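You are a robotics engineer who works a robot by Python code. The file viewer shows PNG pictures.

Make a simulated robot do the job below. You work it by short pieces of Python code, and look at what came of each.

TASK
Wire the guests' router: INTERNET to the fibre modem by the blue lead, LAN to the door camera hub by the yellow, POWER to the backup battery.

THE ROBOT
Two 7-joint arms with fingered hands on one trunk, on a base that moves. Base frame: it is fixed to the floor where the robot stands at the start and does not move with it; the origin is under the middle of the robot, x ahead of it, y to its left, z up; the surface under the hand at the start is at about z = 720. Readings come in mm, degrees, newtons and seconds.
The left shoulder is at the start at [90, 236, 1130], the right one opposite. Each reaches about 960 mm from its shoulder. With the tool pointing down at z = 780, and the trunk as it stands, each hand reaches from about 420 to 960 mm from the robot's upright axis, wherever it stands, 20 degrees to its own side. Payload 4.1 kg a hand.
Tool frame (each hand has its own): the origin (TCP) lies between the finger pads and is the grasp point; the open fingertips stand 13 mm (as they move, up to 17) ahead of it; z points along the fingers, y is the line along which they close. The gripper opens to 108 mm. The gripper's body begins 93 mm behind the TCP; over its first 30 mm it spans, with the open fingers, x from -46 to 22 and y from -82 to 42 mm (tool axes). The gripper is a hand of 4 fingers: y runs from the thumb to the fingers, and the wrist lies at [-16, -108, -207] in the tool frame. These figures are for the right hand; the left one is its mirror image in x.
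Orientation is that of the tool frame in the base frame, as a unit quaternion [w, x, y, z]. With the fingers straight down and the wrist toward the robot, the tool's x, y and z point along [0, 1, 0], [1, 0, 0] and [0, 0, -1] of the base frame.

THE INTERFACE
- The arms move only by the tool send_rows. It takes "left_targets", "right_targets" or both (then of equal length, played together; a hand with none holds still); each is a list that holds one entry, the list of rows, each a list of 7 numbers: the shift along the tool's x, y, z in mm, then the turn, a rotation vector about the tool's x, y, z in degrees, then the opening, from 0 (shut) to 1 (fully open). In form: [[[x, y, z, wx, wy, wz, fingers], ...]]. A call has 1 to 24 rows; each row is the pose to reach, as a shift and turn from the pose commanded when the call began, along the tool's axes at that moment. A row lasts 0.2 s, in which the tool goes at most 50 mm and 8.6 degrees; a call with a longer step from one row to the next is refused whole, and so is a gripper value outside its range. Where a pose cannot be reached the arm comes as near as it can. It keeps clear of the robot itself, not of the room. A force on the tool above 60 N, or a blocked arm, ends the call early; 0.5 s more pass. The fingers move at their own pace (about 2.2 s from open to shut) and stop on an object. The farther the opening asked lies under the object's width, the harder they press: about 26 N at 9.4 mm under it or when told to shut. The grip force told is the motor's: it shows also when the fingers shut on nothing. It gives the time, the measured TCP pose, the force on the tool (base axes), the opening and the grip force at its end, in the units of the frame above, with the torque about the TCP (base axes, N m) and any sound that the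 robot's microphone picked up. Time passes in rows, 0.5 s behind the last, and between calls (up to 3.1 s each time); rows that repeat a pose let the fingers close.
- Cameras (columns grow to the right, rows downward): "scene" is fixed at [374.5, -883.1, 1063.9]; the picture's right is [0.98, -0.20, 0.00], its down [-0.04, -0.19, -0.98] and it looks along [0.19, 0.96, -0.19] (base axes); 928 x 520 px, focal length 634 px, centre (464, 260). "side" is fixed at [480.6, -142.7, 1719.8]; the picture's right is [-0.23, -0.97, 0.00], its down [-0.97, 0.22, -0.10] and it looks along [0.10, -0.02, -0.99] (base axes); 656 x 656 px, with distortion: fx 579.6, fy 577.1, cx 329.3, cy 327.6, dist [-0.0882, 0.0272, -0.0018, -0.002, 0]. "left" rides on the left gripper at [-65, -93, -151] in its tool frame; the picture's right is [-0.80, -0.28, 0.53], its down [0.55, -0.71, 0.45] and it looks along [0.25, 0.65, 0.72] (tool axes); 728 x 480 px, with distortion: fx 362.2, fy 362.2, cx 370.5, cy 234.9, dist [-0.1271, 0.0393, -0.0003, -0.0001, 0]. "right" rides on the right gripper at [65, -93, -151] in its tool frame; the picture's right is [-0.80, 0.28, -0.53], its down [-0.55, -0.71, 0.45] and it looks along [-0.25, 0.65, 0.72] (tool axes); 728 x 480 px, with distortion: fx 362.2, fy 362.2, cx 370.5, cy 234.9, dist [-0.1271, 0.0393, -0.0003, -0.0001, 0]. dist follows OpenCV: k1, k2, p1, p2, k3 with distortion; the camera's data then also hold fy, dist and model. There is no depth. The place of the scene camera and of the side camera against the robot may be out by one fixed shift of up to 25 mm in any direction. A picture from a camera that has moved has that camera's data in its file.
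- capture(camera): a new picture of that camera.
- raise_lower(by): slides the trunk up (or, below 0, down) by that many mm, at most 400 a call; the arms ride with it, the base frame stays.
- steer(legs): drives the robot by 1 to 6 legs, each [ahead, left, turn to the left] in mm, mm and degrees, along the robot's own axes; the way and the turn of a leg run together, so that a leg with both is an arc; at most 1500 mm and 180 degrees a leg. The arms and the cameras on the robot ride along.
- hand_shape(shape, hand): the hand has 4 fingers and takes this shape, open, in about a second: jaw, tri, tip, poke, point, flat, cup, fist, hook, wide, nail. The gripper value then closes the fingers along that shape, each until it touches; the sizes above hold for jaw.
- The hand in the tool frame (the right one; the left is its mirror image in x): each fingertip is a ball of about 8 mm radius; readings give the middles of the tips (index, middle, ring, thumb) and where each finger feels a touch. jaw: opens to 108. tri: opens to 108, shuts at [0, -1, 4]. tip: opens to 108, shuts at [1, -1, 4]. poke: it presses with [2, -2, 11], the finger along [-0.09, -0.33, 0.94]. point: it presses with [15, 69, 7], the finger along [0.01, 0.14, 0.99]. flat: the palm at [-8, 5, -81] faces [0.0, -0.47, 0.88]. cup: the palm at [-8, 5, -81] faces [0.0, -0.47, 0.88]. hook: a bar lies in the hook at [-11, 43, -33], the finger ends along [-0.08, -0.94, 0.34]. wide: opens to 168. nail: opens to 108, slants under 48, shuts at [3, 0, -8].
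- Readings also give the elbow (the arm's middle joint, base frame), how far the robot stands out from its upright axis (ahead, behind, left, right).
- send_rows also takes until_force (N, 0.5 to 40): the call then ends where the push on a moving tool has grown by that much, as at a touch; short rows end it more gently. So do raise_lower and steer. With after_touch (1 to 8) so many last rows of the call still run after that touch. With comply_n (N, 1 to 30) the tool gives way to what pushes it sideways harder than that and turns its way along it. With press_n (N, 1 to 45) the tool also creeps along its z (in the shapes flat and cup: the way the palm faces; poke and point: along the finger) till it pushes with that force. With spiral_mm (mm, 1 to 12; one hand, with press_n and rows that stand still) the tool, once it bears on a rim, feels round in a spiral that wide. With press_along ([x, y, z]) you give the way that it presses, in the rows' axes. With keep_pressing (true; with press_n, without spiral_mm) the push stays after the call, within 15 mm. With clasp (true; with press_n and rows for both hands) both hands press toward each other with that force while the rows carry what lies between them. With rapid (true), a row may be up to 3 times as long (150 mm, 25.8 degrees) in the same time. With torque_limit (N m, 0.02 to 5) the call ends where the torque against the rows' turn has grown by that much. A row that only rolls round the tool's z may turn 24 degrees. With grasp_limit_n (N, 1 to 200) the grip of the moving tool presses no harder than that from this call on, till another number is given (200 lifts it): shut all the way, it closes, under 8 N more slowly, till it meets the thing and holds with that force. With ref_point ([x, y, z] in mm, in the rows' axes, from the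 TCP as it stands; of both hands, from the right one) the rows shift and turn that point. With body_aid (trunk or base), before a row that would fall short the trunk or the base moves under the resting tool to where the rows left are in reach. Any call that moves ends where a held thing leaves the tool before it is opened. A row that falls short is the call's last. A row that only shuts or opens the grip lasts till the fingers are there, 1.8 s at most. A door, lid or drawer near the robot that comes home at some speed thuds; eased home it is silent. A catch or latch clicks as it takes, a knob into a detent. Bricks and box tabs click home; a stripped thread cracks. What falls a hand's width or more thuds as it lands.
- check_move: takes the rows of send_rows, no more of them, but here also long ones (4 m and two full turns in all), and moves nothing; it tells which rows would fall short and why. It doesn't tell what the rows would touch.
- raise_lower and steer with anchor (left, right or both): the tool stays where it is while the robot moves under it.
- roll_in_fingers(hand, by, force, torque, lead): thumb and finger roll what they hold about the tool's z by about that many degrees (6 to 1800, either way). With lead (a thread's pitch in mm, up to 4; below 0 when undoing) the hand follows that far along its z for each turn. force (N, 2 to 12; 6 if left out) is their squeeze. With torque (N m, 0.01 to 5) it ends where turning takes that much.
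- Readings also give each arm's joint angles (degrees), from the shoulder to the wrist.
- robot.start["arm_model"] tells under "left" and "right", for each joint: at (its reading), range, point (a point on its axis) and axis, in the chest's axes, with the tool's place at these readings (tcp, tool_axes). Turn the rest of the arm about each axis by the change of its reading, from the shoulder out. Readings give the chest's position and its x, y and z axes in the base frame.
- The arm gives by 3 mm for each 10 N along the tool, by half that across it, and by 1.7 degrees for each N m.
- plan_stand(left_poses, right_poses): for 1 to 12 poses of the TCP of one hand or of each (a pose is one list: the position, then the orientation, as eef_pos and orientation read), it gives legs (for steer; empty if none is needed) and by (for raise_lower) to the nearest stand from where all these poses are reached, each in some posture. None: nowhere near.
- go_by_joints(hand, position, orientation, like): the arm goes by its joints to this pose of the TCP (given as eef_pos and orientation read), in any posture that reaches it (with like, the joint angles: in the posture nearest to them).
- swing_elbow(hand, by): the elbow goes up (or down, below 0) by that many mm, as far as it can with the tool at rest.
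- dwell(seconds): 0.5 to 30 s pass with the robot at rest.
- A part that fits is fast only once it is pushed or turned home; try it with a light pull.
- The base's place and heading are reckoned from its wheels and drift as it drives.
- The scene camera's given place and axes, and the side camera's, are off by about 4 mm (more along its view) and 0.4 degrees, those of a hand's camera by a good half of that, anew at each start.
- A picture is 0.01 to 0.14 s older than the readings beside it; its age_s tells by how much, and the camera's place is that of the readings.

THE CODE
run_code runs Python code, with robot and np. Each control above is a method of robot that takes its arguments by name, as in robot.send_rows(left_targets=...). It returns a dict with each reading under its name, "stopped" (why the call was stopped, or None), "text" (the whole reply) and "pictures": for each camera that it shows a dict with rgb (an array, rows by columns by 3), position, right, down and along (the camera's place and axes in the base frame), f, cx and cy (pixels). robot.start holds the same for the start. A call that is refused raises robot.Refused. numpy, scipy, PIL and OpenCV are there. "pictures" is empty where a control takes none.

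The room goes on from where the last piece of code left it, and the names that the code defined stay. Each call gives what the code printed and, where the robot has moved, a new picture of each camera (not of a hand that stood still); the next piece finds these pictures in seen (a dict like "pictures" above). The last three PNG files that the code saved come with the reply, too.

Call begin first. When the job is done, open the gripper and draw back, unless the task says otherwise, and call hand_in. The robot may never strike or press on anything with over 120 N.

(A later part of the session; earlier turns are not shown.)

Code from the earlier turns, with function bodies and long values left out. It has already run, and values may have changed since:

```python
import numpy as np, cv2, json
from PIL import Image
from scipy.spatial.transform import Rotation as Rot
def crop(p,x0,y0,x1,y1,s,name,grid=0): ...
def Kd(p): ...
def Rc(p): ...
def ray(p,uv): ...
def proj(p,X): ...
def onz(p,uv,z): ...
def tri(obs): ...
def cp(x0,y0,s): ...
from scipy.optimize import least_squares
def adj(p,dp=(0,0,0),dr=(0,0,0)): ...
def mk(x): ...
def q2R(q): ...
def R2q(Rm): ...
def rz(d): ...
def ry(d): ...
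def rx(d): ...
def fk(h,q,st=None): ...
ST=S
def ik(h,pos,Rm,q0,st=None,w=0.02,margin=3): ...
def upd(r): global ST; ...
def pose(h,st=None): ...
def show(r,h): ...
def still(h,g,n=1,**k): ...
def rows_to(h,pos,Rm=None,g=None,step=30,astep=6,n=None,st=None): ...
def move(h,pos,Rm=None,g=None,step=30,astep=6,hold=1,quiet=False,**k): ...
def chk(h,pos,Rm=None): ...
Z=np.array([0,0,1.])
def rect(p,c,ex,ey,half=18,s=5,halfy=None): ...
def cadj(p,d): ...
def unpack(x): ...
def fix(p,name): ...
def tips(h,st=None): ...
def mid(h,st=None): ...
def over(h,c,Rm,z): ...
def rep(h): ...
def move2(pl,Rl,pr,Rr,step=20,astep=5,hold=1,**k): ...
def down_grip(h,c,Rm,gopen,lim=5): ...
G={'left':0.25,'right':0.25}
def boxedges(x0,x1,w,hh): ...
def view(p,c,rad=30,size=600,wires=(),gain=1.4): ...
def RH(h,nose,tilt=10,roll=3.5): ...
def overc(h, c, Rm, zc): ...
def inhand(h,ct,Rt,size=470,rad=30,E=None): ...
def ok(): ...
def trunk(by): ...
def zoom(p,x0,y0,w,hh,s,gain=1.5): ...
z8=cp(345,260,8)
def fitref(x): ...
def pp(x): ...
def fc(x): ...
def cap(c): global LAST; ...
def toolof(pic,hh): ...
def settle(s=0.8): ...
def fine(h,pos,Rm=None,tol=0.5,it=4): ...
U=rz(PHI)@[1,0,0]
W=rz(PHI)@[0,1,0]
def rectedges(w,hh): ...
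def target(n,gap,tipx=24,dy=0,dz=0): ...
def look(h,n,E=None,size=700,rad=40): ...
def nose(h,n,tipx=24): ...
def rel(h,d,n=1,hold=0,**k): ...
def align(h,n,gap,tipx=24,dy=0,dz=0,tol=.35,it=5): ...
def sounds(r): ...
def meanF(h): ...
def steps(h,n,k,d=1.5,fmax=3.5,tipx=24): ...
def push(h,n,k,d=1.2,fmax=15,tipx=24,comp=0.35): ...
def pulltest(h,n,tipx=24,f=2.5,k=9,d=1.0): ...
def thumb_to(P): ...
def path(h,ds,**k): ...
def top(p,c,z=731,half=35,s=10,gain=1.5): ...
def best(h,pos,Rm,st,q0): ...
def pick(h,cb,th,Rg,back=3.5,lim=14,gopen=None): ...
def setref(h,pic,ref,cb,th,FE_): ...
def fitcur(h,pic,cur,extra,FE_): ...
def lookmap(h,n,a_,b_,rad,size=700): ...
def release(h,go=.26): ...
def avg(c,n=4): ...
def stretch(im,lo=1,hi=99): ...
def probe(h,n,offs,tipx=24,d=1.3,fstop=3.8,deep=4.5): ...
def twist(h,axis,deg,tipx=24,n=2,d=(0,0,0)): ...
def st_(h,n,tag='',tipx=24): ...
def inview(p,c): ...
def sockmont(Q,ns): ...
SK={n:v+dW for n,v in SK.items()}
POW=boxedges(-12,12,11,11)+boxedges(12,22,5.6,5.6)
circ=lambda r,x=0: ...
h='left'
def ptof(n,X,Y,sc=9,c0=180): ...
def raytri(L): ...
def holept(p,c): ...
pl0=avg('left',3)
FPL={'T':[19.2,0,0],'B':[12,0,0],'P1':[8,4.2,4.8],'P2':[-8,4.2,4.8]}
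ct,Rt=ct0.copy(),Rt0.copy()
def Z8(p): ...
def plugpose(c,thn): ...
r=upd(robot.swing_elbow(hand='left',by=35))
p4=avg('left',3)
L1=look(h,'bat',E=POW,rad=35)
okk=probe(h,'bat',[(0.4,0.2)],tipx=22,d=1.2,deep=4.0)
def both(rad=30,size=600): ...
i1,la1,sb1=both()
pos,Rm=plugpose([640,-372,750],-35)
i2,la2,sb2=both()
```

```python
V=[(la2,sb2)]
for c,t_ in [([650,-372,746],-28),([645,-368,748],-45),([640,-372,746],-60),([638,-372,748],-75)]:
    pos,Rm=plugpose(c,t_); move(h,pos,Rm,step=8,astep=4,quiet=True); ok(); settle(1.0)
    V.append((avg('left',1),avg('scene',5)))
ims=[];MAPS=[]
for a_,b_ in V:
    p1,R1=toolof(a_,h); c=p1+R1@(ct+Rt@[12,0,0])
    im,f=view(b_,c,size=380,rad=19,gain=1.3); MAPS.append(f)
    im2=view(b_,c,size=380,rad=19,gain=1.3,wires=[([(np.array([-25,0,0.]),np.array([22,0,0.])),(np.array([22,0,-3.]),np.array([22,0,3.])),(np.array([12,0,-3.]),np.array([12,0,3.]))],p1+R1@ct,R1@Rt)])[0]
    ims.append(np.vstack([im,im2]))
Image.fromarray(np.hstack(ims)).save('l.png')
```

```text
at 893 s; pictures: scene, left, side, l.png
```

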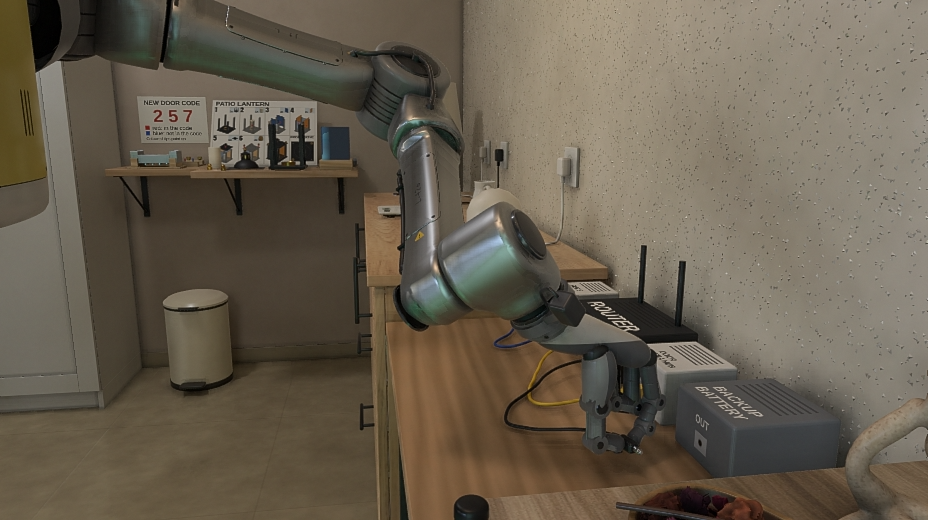

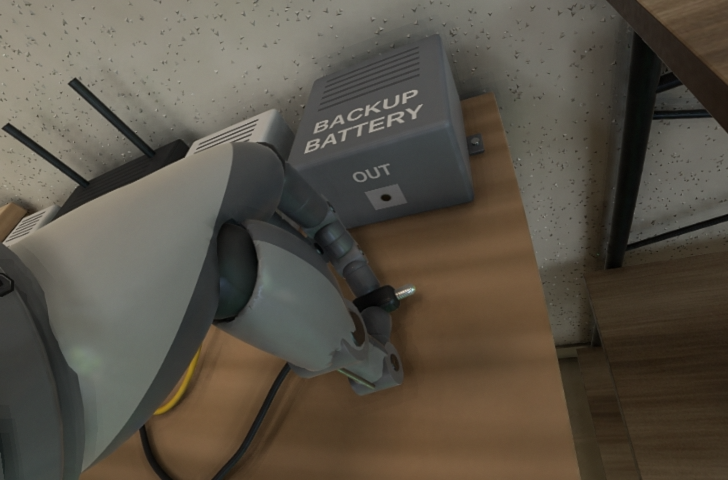

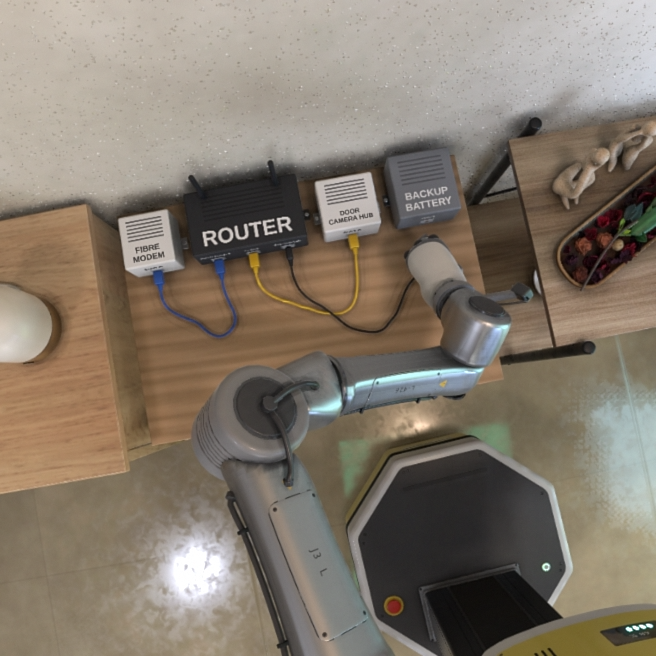

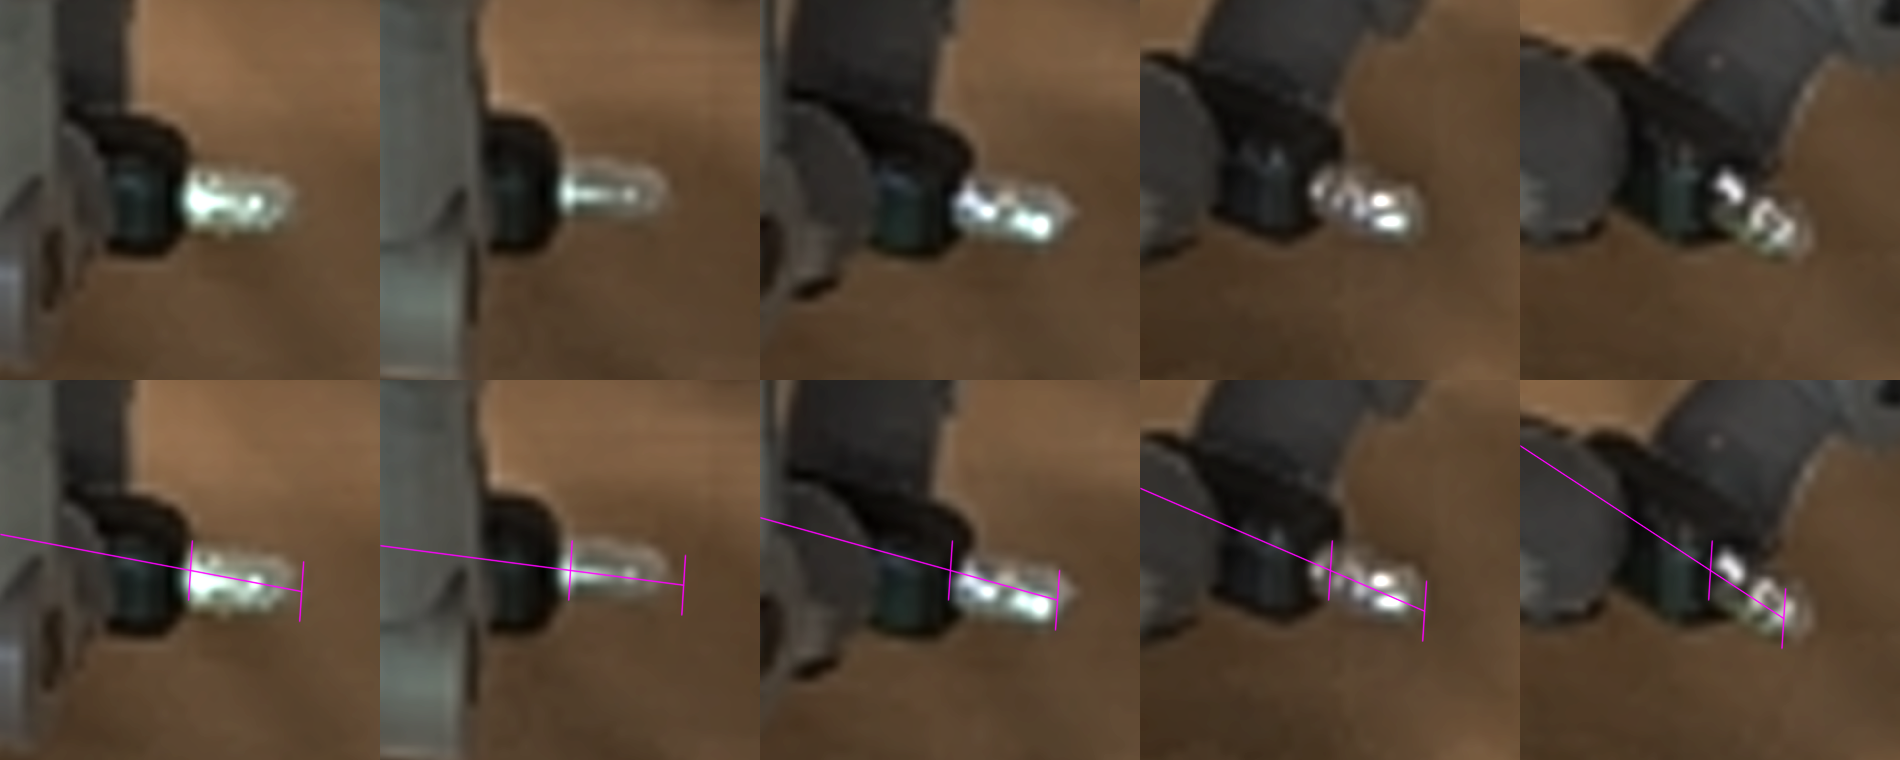

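```python
TB=[((268,202),(187,198)),((261,190),(182,188)),((285,212),(205,200)),((255,210),(190,190)),((262,229),(215,200))]
cur={'T':z8(516,234),'B':z8(413,274),'P1':z8(305,208),'P2':z8(85,311)}
def mp(a_,b_):
    p1,R1=toolof(a_,h); return view(b_,p1+R1@ct,size=600,rad=30)[1]
m1=mp(la1,sb1); m2=mp(la2,sb2)
def model(x): return ct+Rt@x[:3], Rt@Rot.from_rotvec(np.radians([0,x[3],x[4]])).as_matrix()
def res_(x):
    c_,R_=model(x); r=[]
    p1,R1=toolof(la2,h)
    for k in cur: r.append((proj(la2,p1+R1@(c_+R_@FPL[k]))-cur[k])/.6)
    for i,((a_,b_),(T_,B_)) in enumerate(zip(V,TB)):
        p1,R1=toolof(a_,h); d=x[5+3*i:8+3*i]
        r.append((proj(b_,p1+d+R1@(c_+R_@[19.2,0,0]))-MAPS[i](*T_))/.35)
        r.append((proj(b_,p1+d+R1@(c_+R_@[12,0,0]))-MAPS[i](*B_))/.45)
        r.append(d/.8)
        if i==0: r.append((proj(b_,p1+d+R1@(c_+R_@[x[23],0,0]))-m2(80,268))/.5)
    p1,R1=toolof(la1,h); d=x[20:23]
    r.append((proj(sb1,p1+d+R1@(c_+R_@[-12,0,0]))-m1(195,328))/.7)
    r.append((proj(sb1,p1+d+R1@(c_+R_@[x[24],0,0]))-m1(65,340))/.5); r.append(d/.8)
    return np.concatenate(r)
x0=np.zeros(25); x0[23]=-22; x0[24]=-24
s=least_squares(res_,x0); print(s.x[:5],s.x[5:23].reshape(-1,3),s.x[23:]); print(np.round(s.fun,1))
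cov=np.linalg.inv(s.jac.T@s.jac); print(np.sqrt(np.diag(cov))[:5])
cN,RN=model(s.x); print('tip shift',Rt.T@((cN+RN@[22,0,0])-(ct+Rt@[22,0,0])))
```

```text
[ 0.03  0.3  -0.94 -3.13 -1.47] [[-0.12  0.12  0.09]
 [-0.57  0.62  0.5 ]
 [ 1.21 -0.71 -0.07]
 [ 0.02  0.26  0.45]
 [ 1.58 -0.96 -0.22]
 [ 0.97 -0.65 -0.21]] [-20.48 -23.65]
[ 0.4 -1.4 -0.  -0.   0.7  0.4 -0.3 -0.1 -0.   0.4  0.3 -1.4 -0.1  0.1  0.1 -0.2  1.   0.5  0.8 -0.1 -0.6 -0.7  0.8  0.6 -0.8  0.6  0.1 -0.9  1.5 -0.9 -0.1
  0.2  0.8 -0.2 -0.7  0.   0.3  0.6 -0.1  0.1 -1.  -0.4  2.  -1.2 -0.3 -1.1 -0.3 -0.  -0.1  1.2 -0.8 -0.3]
[0.19 0.45 0.54 1.08 1.26]
tip shift [-0.01 -0.26  0.27]
at 893 s; pictures: none, as the robot has not moved
```

```python
ct_b,Rt_b=ct.copy(),Rt.copy(); ct,Rt=cN,RN
pos,Rm=plugpose([645,-372,748],-35); move(h,pos,Rm,step=8,astep=4,quiet=True); ok()
pos,Rm=target('bat',25,tipx=22,dy=-1.2,dz=-.7); print(chk(h,pos,Rm)); move(h,pos,Rm,step=8,astep=4); ok(); settle(.6); print(ST['left_elbow'],ST['left_joint angles'])
pos,Rm=target('bat',4,tipx=22,dy=-1.2,dz=-.7); move(h,pos,Rm,step=4); ok(); settle(1.0); print(nose(h,'bat',22),ST['left_joint angles'])
okk=probe(h,'bat',[(0,0)],tipx=22,d=1.2,deep=4.0,fstop=3.0); print(okk)
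Image.fromarray(look(h,'bat',E=POW,rad=35)).save('l.png')
```

```text
every row is in reach
left fingertips at the last pose, as now bent (base frame): [[668.0, -363.0, 746.0], [650.0, -379.0, 800.0], [631.0, -382.0, 805.0], [667.0, -386.0, 747.0]]
t 898.0 stop None pos [666.5, -372.6, 737.6] F [0.1, 0.1, 0.0] M [0.0, -0.01, -0.05] w 7.7 gf 12.2
   err [-0.04 -0.28 -0.13] [ 0.03 -0.2   0.21]
[439.6, -223.2, 1037.0] [73.3, 3.5, -88.3, 58.2, 62.3, -107.5, 166.6]
t 900.5 stop None pos [687.2, -373.6, 738.4] F [0.3, 0.5, 0.6] M [0.01, 0.01, -0.03] w 7.2 gf 11.5
   err [ 0.24 -0.16 -0.93] [-0.07  0.16 -0.24]
(array([-4.36, -1.05,  0.11]), array([-0.04, -0.17,  0.24])) [74.3, 0.0, -89.0, 48.8, 62.2, -104.5, 161.9]
[0. 0.] [-1.85 -1.24 -0.89] F [ 0.03  0.17 -0.29] gf 11.8 None []
[0. 0.] [-2.08 -0.45 -0.49] F [ 0.36 -0.12 -0.58] gf 11.0 None []
[0. 0.] [-0.59 -0.04  0.31] F [ 0.06  0.12 -0.08] gf 11.3 None []
[0. 0.] [-0.2  -2.23  0.21] F [-1.02  0.52 -0.48] gf 12.2 None []
[0. 0.] [ 1.55 -1.02 -0.51] F [-1.72  0.77 -0.3 ] gf 11.3 None []
[0. 0.] [ 2.14 -0.84  0.99] F [-1.17  0.02 -0.35] gf 12.1 None []
[0. 0.] [ 2.68  0.45 -0.94] F [-2.83  0.03  0.01] gf 25.8 None []
[0. 0.] [ 3.01  0.1  -1.4 ] F [-6.83  0.68  0.84] gf 25.9 None []
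False
at 919 s; pictures: scene, left, side, l.png
```

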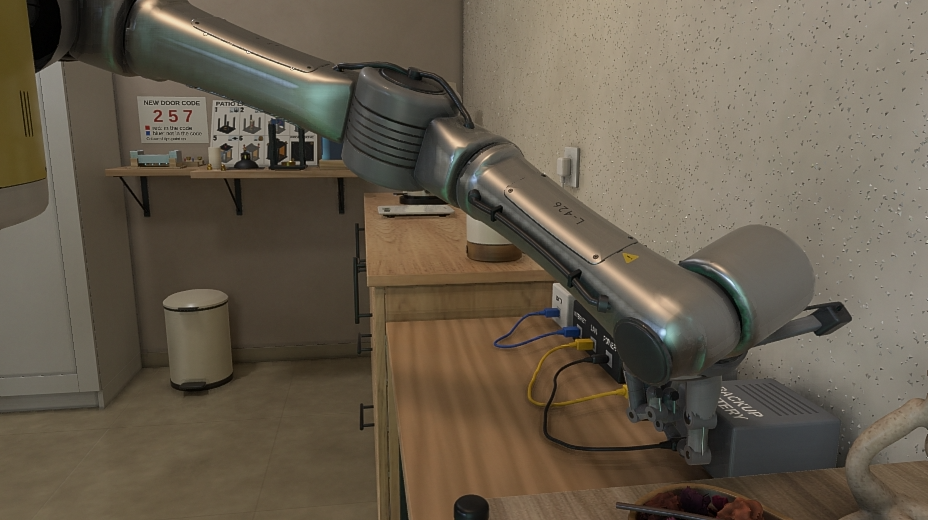

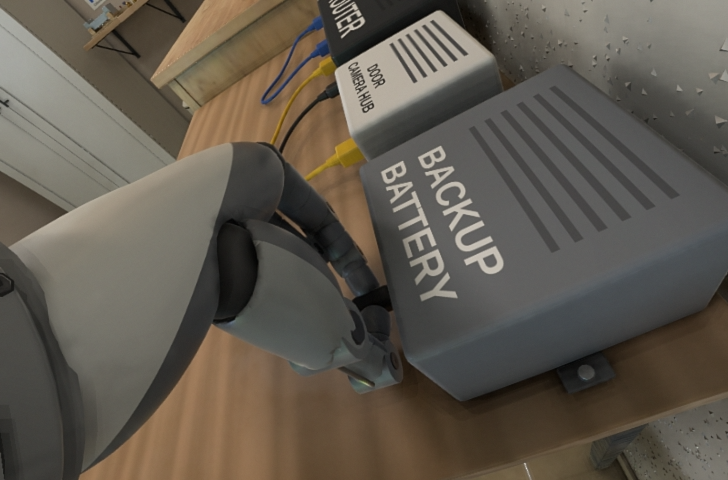

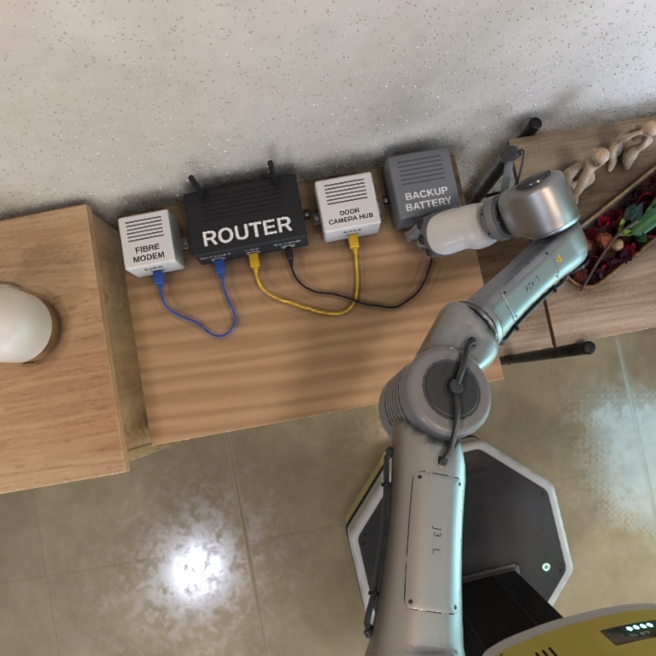

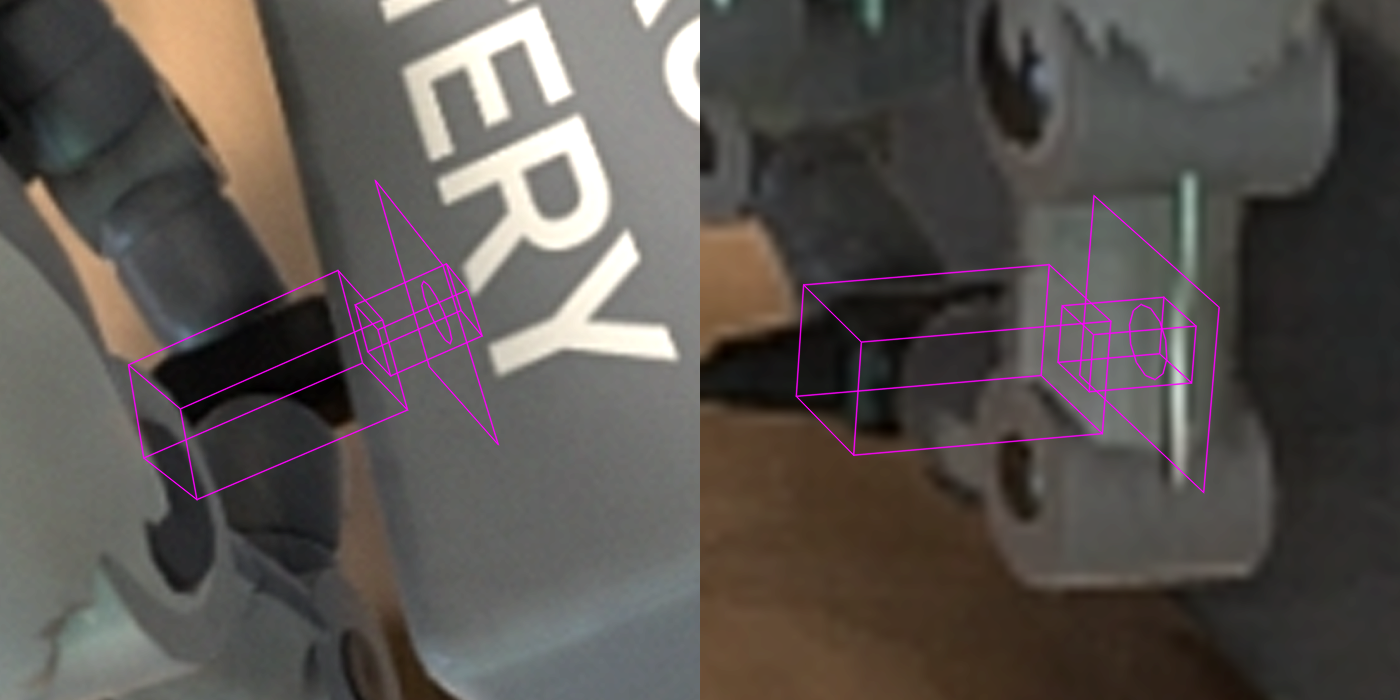

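```python
print(nose(h,'bat',22)[0],meanF(h))
rel(h,U*1.4,n=2); settle(.9); print('in',nose(h,'bat',22)[0],meanF(h))
for nm,d in [('+y',W*1.3),('0',-W*1.3),('-y',-W*1.3),('0',W*1.3),('+z',Z*1.3),('0',-Z*1.3),('-z',-Z*1.3),('0',Z*1.3)]:
    rel(h,d,n=2); settle(1.0); print(nm,nose(h,'bat',22)[0],meanF(h),ST[h+'_finger_force'])
```

```text
[ 1.28 -1.76 -0.39] [ 0.29  0.82 -0.35]
in [ 0.8  -0.13 -0.74] [-2.06 -0.65 -0.12]
+y [1.66 0.89 1.25] [-0.95 -2.17 -0.19] 25.6
0 [2.09 0.26 0.85] [-3.24 -0.64  0.53] 25.9
-y [ 1.29 -1.97  0.2 ] [-0.12  1.04 -0.38] 11.7
0 [ 2.54 -0.77  0.1 ] [-0.18 -0.49  0.04] 12.0
+z [ 3.03 -0.55  1.5 ] [ 0.4 -0.3 -0.6] 11.8
0 [ 1.85 -0.99  0.01] [ 0.04 -0.12 -0.33] 12.0
-z [ 1.92 -0.59 -0.44] [-0.63 -0.1   0.64] 11.8
0 [2.59 0.03 2.45] [-0.7  -0.02 -0.16] 11.6
at 936 s; pictures: scene, side
```

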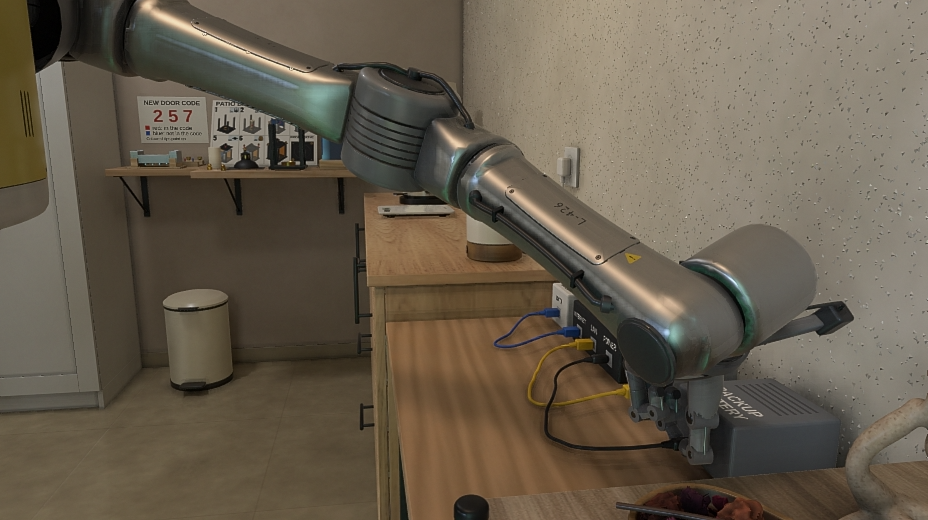

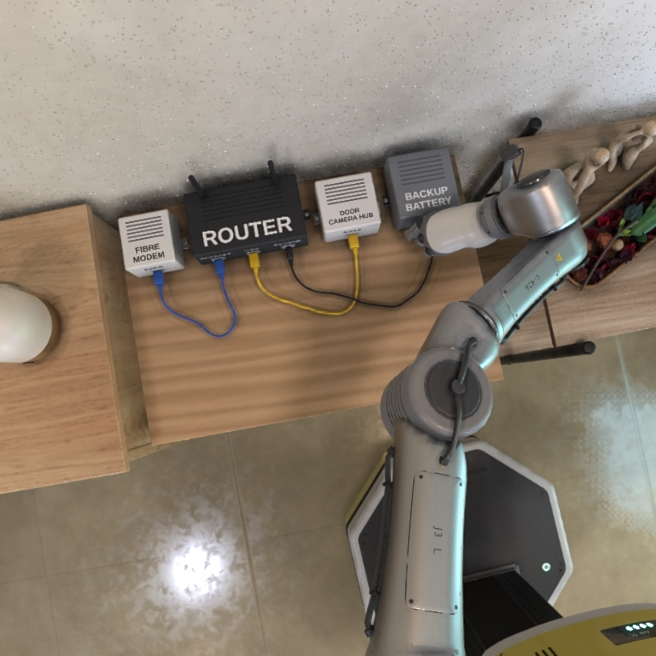

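```python
push(h,'bat',12,d=1.2,fmax=19,tipx=22)
Image.fromarray(look(h,'bat',E=POW,rad=35)).save('l.png')
```

```text
[2.91 0.1  2.6 ] [ 0.07 -0.16  0.36] F [-3.35  0.52 -0.08] w 6.7 gf 26.0 None []
[ 2.64 -0.47 -0.6 ] [ 0.06 -0.17  0.47] F [-4.77  1.37  0.08] w 6.9 gf 26.3 None []
[5.21 0.09 0.9 ] [ 0.07 -0.16  0.36] F [-6.5   0.21  0.54] w 6.9 gf 26.0 None []
[ 5.62 -0.09  0.4 ] [ 0.07 -0.16  0.36] F [-8.6   0.69  0.2 ] w 6.9 gf 26.2 None []
[ 5.73 -0.29  0.5 ] [ 0.07 -0.16  0.36] F [-10.59   0.67   0.28] w 6.9 gf 25.9 None []
[ 5.92 -0.08 -0.7 ] [ 0.07 -0.16  0.36] F [-9.15  0.86 -0.15] w 6.8 gf 26.2 None []
[ 8.88  0.85 -0.1 ] [ 0.07 -0.16  0.36] F [-9.31  0.42  0.63] w 7.0 gf 26.8 None ['heard: snap']
at 950 s; pictures: scene, left, side, l.png
```

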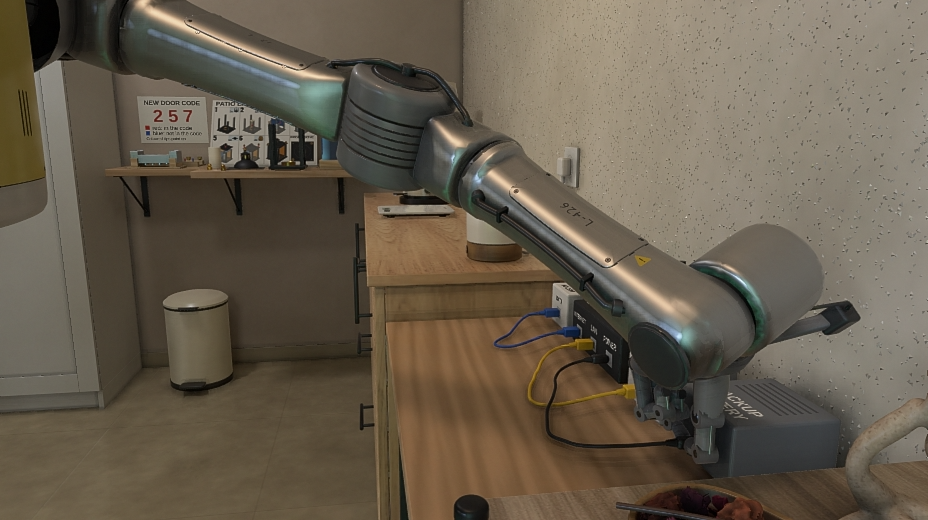

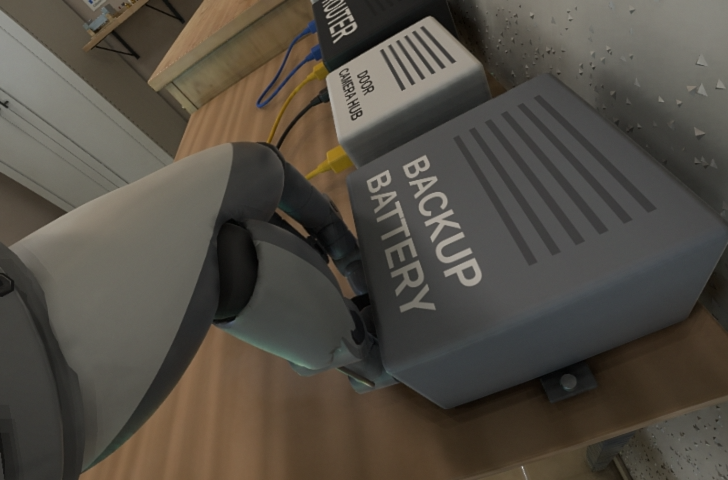

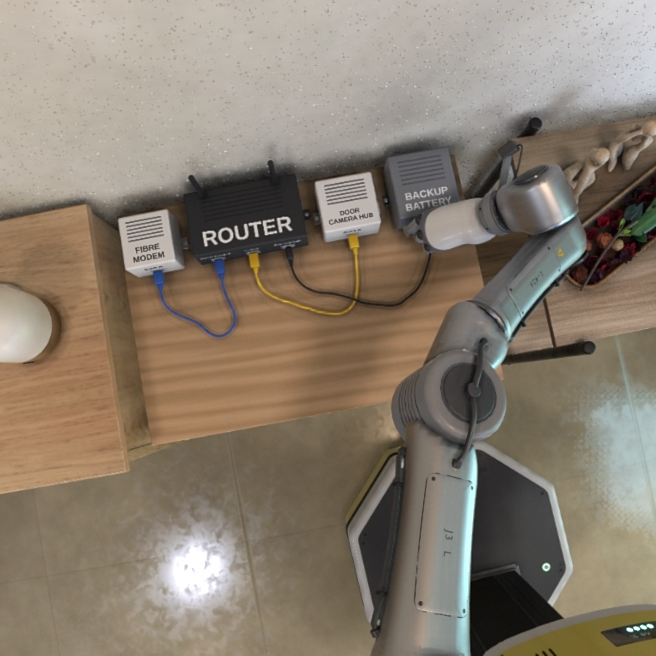

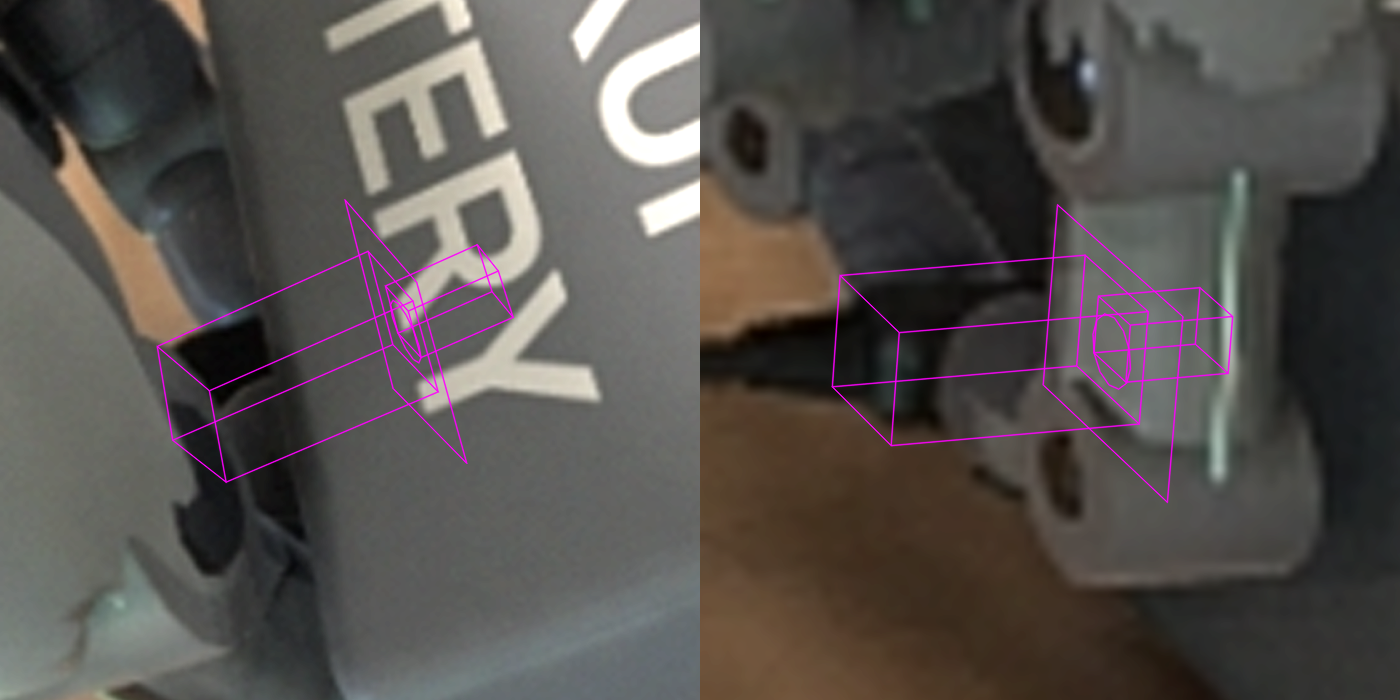

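```python
push(h,'bat',4,d=0.9,fmax=13,tipx=22)
print(pulltest(h,'bat',tipx=22,f=2.0,d=.9,k=12))
```

```text
[10.16 -1.1  -0.9 ] [ 0.07 -0.16  0.36] F [-9.53  0.49  0.21] w 7.1 gf 26.1 None []
[ 9.99 -1.66 -0.3 ] [ 0.06 -0.17  0.47] F [-11.     0.78   1.2 ] w 7.0 gf 26.3 None []
[10.09 -1.56 -0.4 ] [ 0.06 -0.17  0.47] F [-12.95   0.06   0.59] w 7.0 gf 26.1 None []
[12.27 -1.36 -1.49] [-0.04 -0.17  0.24] F [-14.9    0.21  -0.76] w 6.7 gf 26.2 None []
[12.27 -1.36 -1.69] F [-13.77   0.19   0.53] gf 25.6 None []
[12.17 -1.26 -1.49] F [-9.41 -1.17 -1.58] gf 25.5 None []
[11.97 -1.23 -1.6 ] F [-6.94  0.04 -0.7 ] gf 25.7 None []
[11.75 -1.19 -1.45] F [-3.16 -1.63 -0.82] gf 26.2 None []
[11.66 -1.24 -1.45] F [-2.34 -0.09 -1.58] gf 25.8 None []
[10.67 -1.23 -1.1 ] F [ 1.84 -0.31  0.3 ] gf 15.7 None []
[ 8.62 -0.31 -1.99] F [ 2.39 -0.54 -0.46] gf 26.2 None []
True
at 971 s; pictures: scene, side
```

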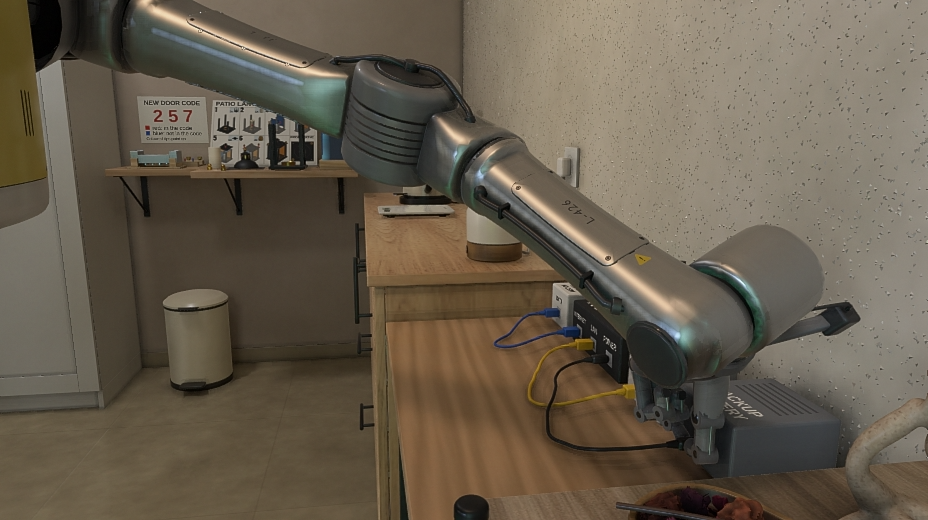

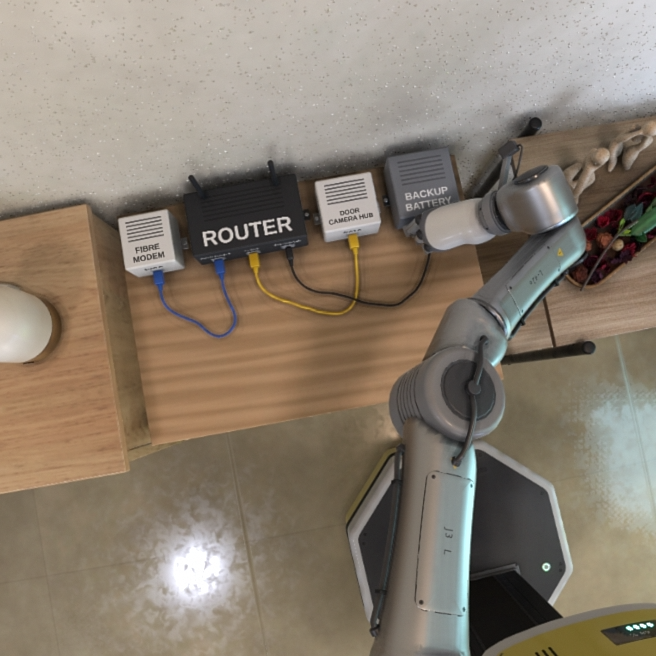

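```python
push(h,'bat',5,d=1.0,fmax=5,tipx=22)
F=meanF(h); rel(h,U*F[0]*.3,n=2); settle(); print(meanF(h))
G[h]=.2; r=still(h,.2,5); rep(h); print(meanF(h),sounds(r))
rel(h,-U*6+Z*25,n=5); rep(h); ok()
rel(h,-U*25+Z*35,n=4); ok()
move(h,[640,-345,810],RH(h,-60)); ok(); settle(1)
a=avg('left',3); b=avg('scene',5)
rows=[]
for n in ['modem','inet','lan','pow','hub','bat']:
    rows.append(np.vstack([view(p,SK[n]-U*10,rad=26,size=320,gain=1.8)[0] for p in (a,b)]))
Image.fromarray(np.hstack(rows)).save('l.png')
```

```text
[ 8.85 -0.8  -1.59] [-0.04 -0.17  0.24] F [ 1.39 -0.52  0.58] w 7.0 gf 11.8 None []
[ 9.23 -0.53 -1.59] [-0.03 -0.16  0.12] F [-2.51 -0.61 -0.15] w 7.5 gf 26.1 None []
[ 9.34 -0.78 -1.39] [-0.04 -0.17  0.24] F [-5.09  0.37 -0.5 ] w 7.5 gf 25.9 None []
[-2.77  0.1   0.63]
t 980.3 stop None pos [702.1, -374.1, 737.7] F [0.5, -0.2, 0.9] M [-0.03, -0.02, 0.01] w 22.4 gf 0.1
   tips [-2.0, 19.4, -6.7] [-0.1, -18.7, -9.2] touch None []
[-0.68  0.1   0.11] []
t 981.7 stop None pos [695.5, -373.4, 762.9] F [0.7, -1.1, -0.4] M [-0.01, 0.01, 0.0] w 22.4 gf 0.1
   tips [-2.0, 19.4, -6.7] [-0.1, -18.7, -9.2] touch None []
t 986.3 stop None pos [638.3, -345.4, 810.8] F [0.2, -0.6, 0.1] M [0.0, -0.01, 0.02] w 22.4 gf 0.1
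   err [ 1.7  0.4 -0.8] [ 0.23 -0.49 -0.13]
at 987 s; pictures: scene, left, side, l.png
```

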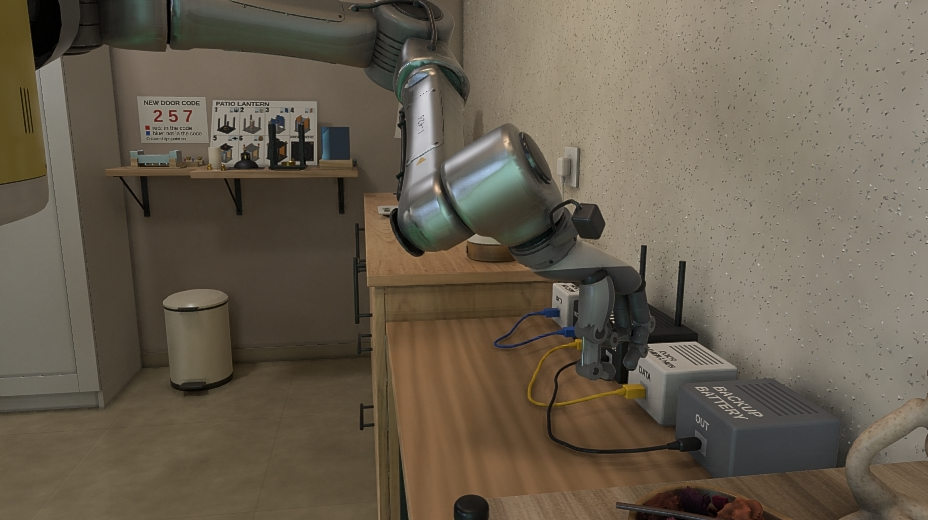

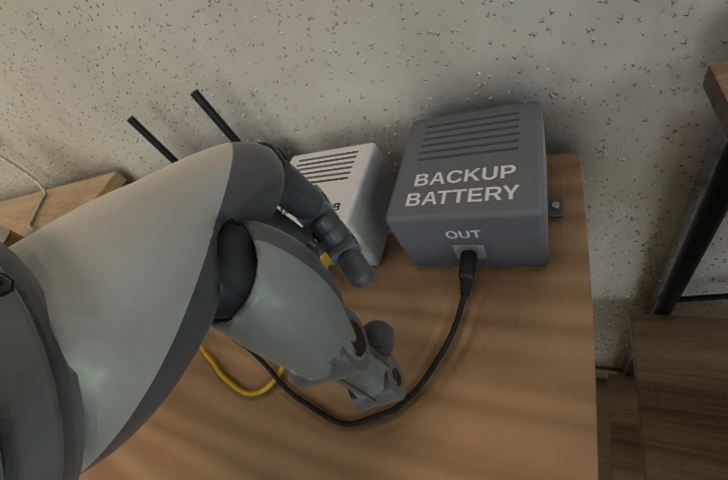

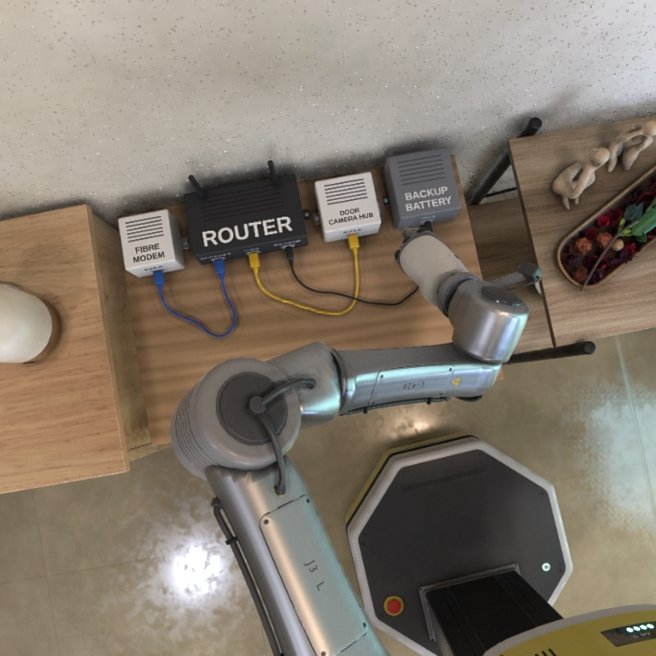

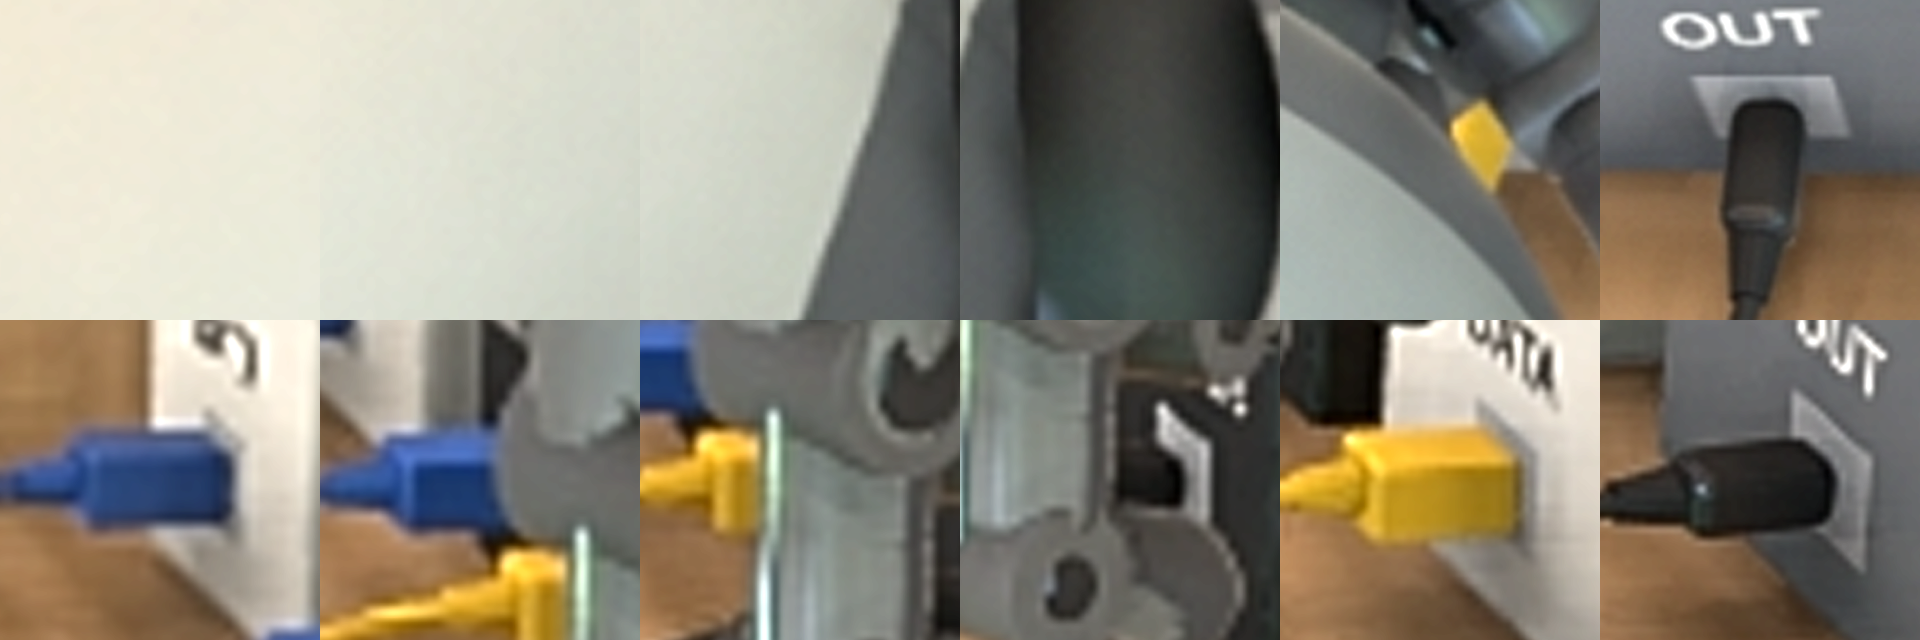

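```python
def camover(n,th,zt=795,dx=-10,dy=-120):
    Rm=RH(h,th); off=Rm@np.array([-65,-93,-151.])
    c=SK[n]+U*dx+W*dy; return np.array([c[0]-off[0],c[1]-off[1],zt]),Rm
GV={}
for n in ['hub','pow','lan','inet','modem']:
    pos,Rm=camover(n,-12); print(n,pos,str(chk(h,pos,Rm)))
```

```text
hub [ 691.19 -256.69  795.  ] every row is in reach
left fingertips at the last pose, as now bent (base frame): [[698.0, -239.0, 803.0], [673.0, -260.0, 842.0], [654.0, -259.0, 848.0], [687.0, -276.0, 802.0]]
pow [ 696.01 -146.73  795.  ] every row is in reach
left fingertips at the last pose, as now bent (base frame): [[703.0, -129.0, 803.0], [678.0, -150.0, 842.0], [659.0, -149.0, 848.0], [692.0, -166.0, 802.0]]
lan [698.54 -86.85 795.  ] every row is in reach
left fingertips at the last pose, as now bent (base frame): [[705.0, -69.0, 803.0], [681.0, -90.0, 842.0], [662.0, -89.0, 848.0], [695.0, -106.0, 802.0]]
inet [700.9  -26.93 795.  ] every row is in reach
left fingertips at the last pose, as now bent (base frame): [[708.0, -9.0, 803.0], [683.0, -30.0, 842.0], [664.0, -29.0, 848.0], [697.0, -46.0, 802.0]]
modem [705.03  78.06 795.  ] every row is in reach
left fingertips at the last pose, as now bent (base frame): [[712.0, 96.0, 803.0], [687.0, 75.0, 842.0], [669.0, 76.0, 848.0], [702.0, 59.0, 802.0]]
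at 987 s; pictures: scene, side
```

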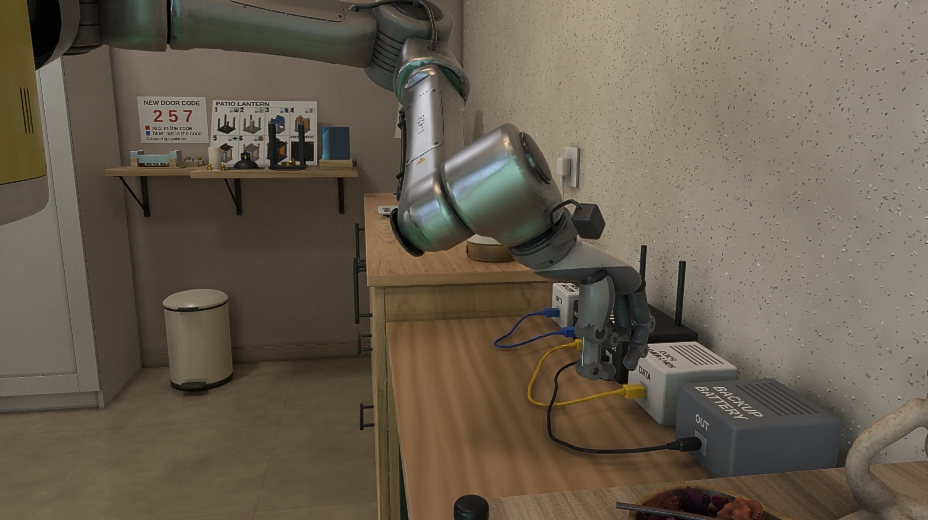

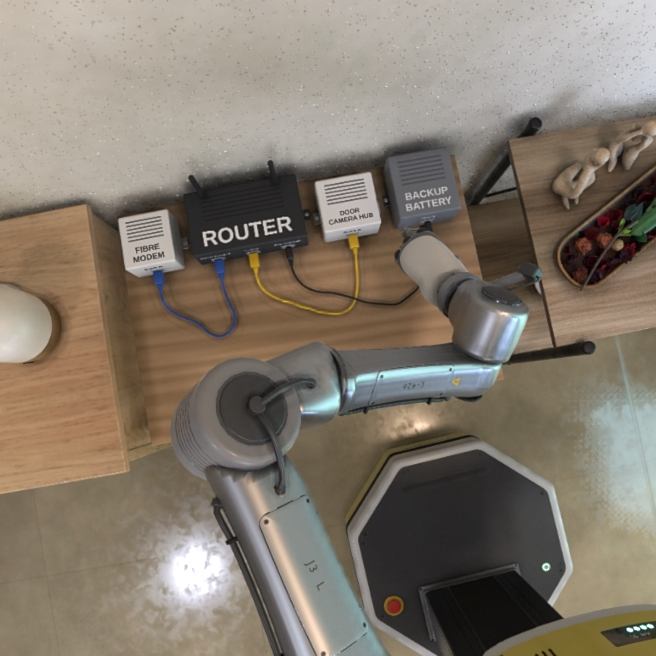

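```python
move(h,[650,-320,810],RH(h,-25),quiet=True); ok()
for n in ['hub','pow','lan','inet','modem']:
    pos,Rm=camover(n,-12,zt=797,dx=-12,dy=-135); move(h,pos,Rm,step=15,quiet=True); ok(); settle(.8); GV[n]=avg('left',4); print(n,ST['left_elbow'],ST['left_joint angles'])
def flat(p,n):
    im=rect(p,SK[n]-U*12+Z*5,U,-W,half=24,s=8); return np.clip(im*1.8,0,255).astype(np.uint8)
Image.fromarray(np.hstack([flat(GV[n],n) for n in GV])).save('l.png')
```

```text
hub [468.5, -90.2, 1116.4] [80.2, 26.7, -96.9, 89.4, 61.1, -100.0, 164.3]
pow [448.3, -0.2, 1132.0] [78.0, 40.0, -99.3, 96.7, 56.4, -95.0, 161.7]
lan [428.3, 39.6, 1139.7] [77.1, 46.9, -100.3, 98.6, 54.4, -91.0, 158.4]
inet [410.4, 70.7, 1149.0] [76.3, 52.7, -101.8, 98.8, 52.3, -87.0, 154.8]
modem [373.1, 120.9, 1158.6] [73.6, 61.6, -102.8, 95.1, 49.2, -77.1, 147.1]
at 1001 s; pictures: scene, left, side, l.png
```

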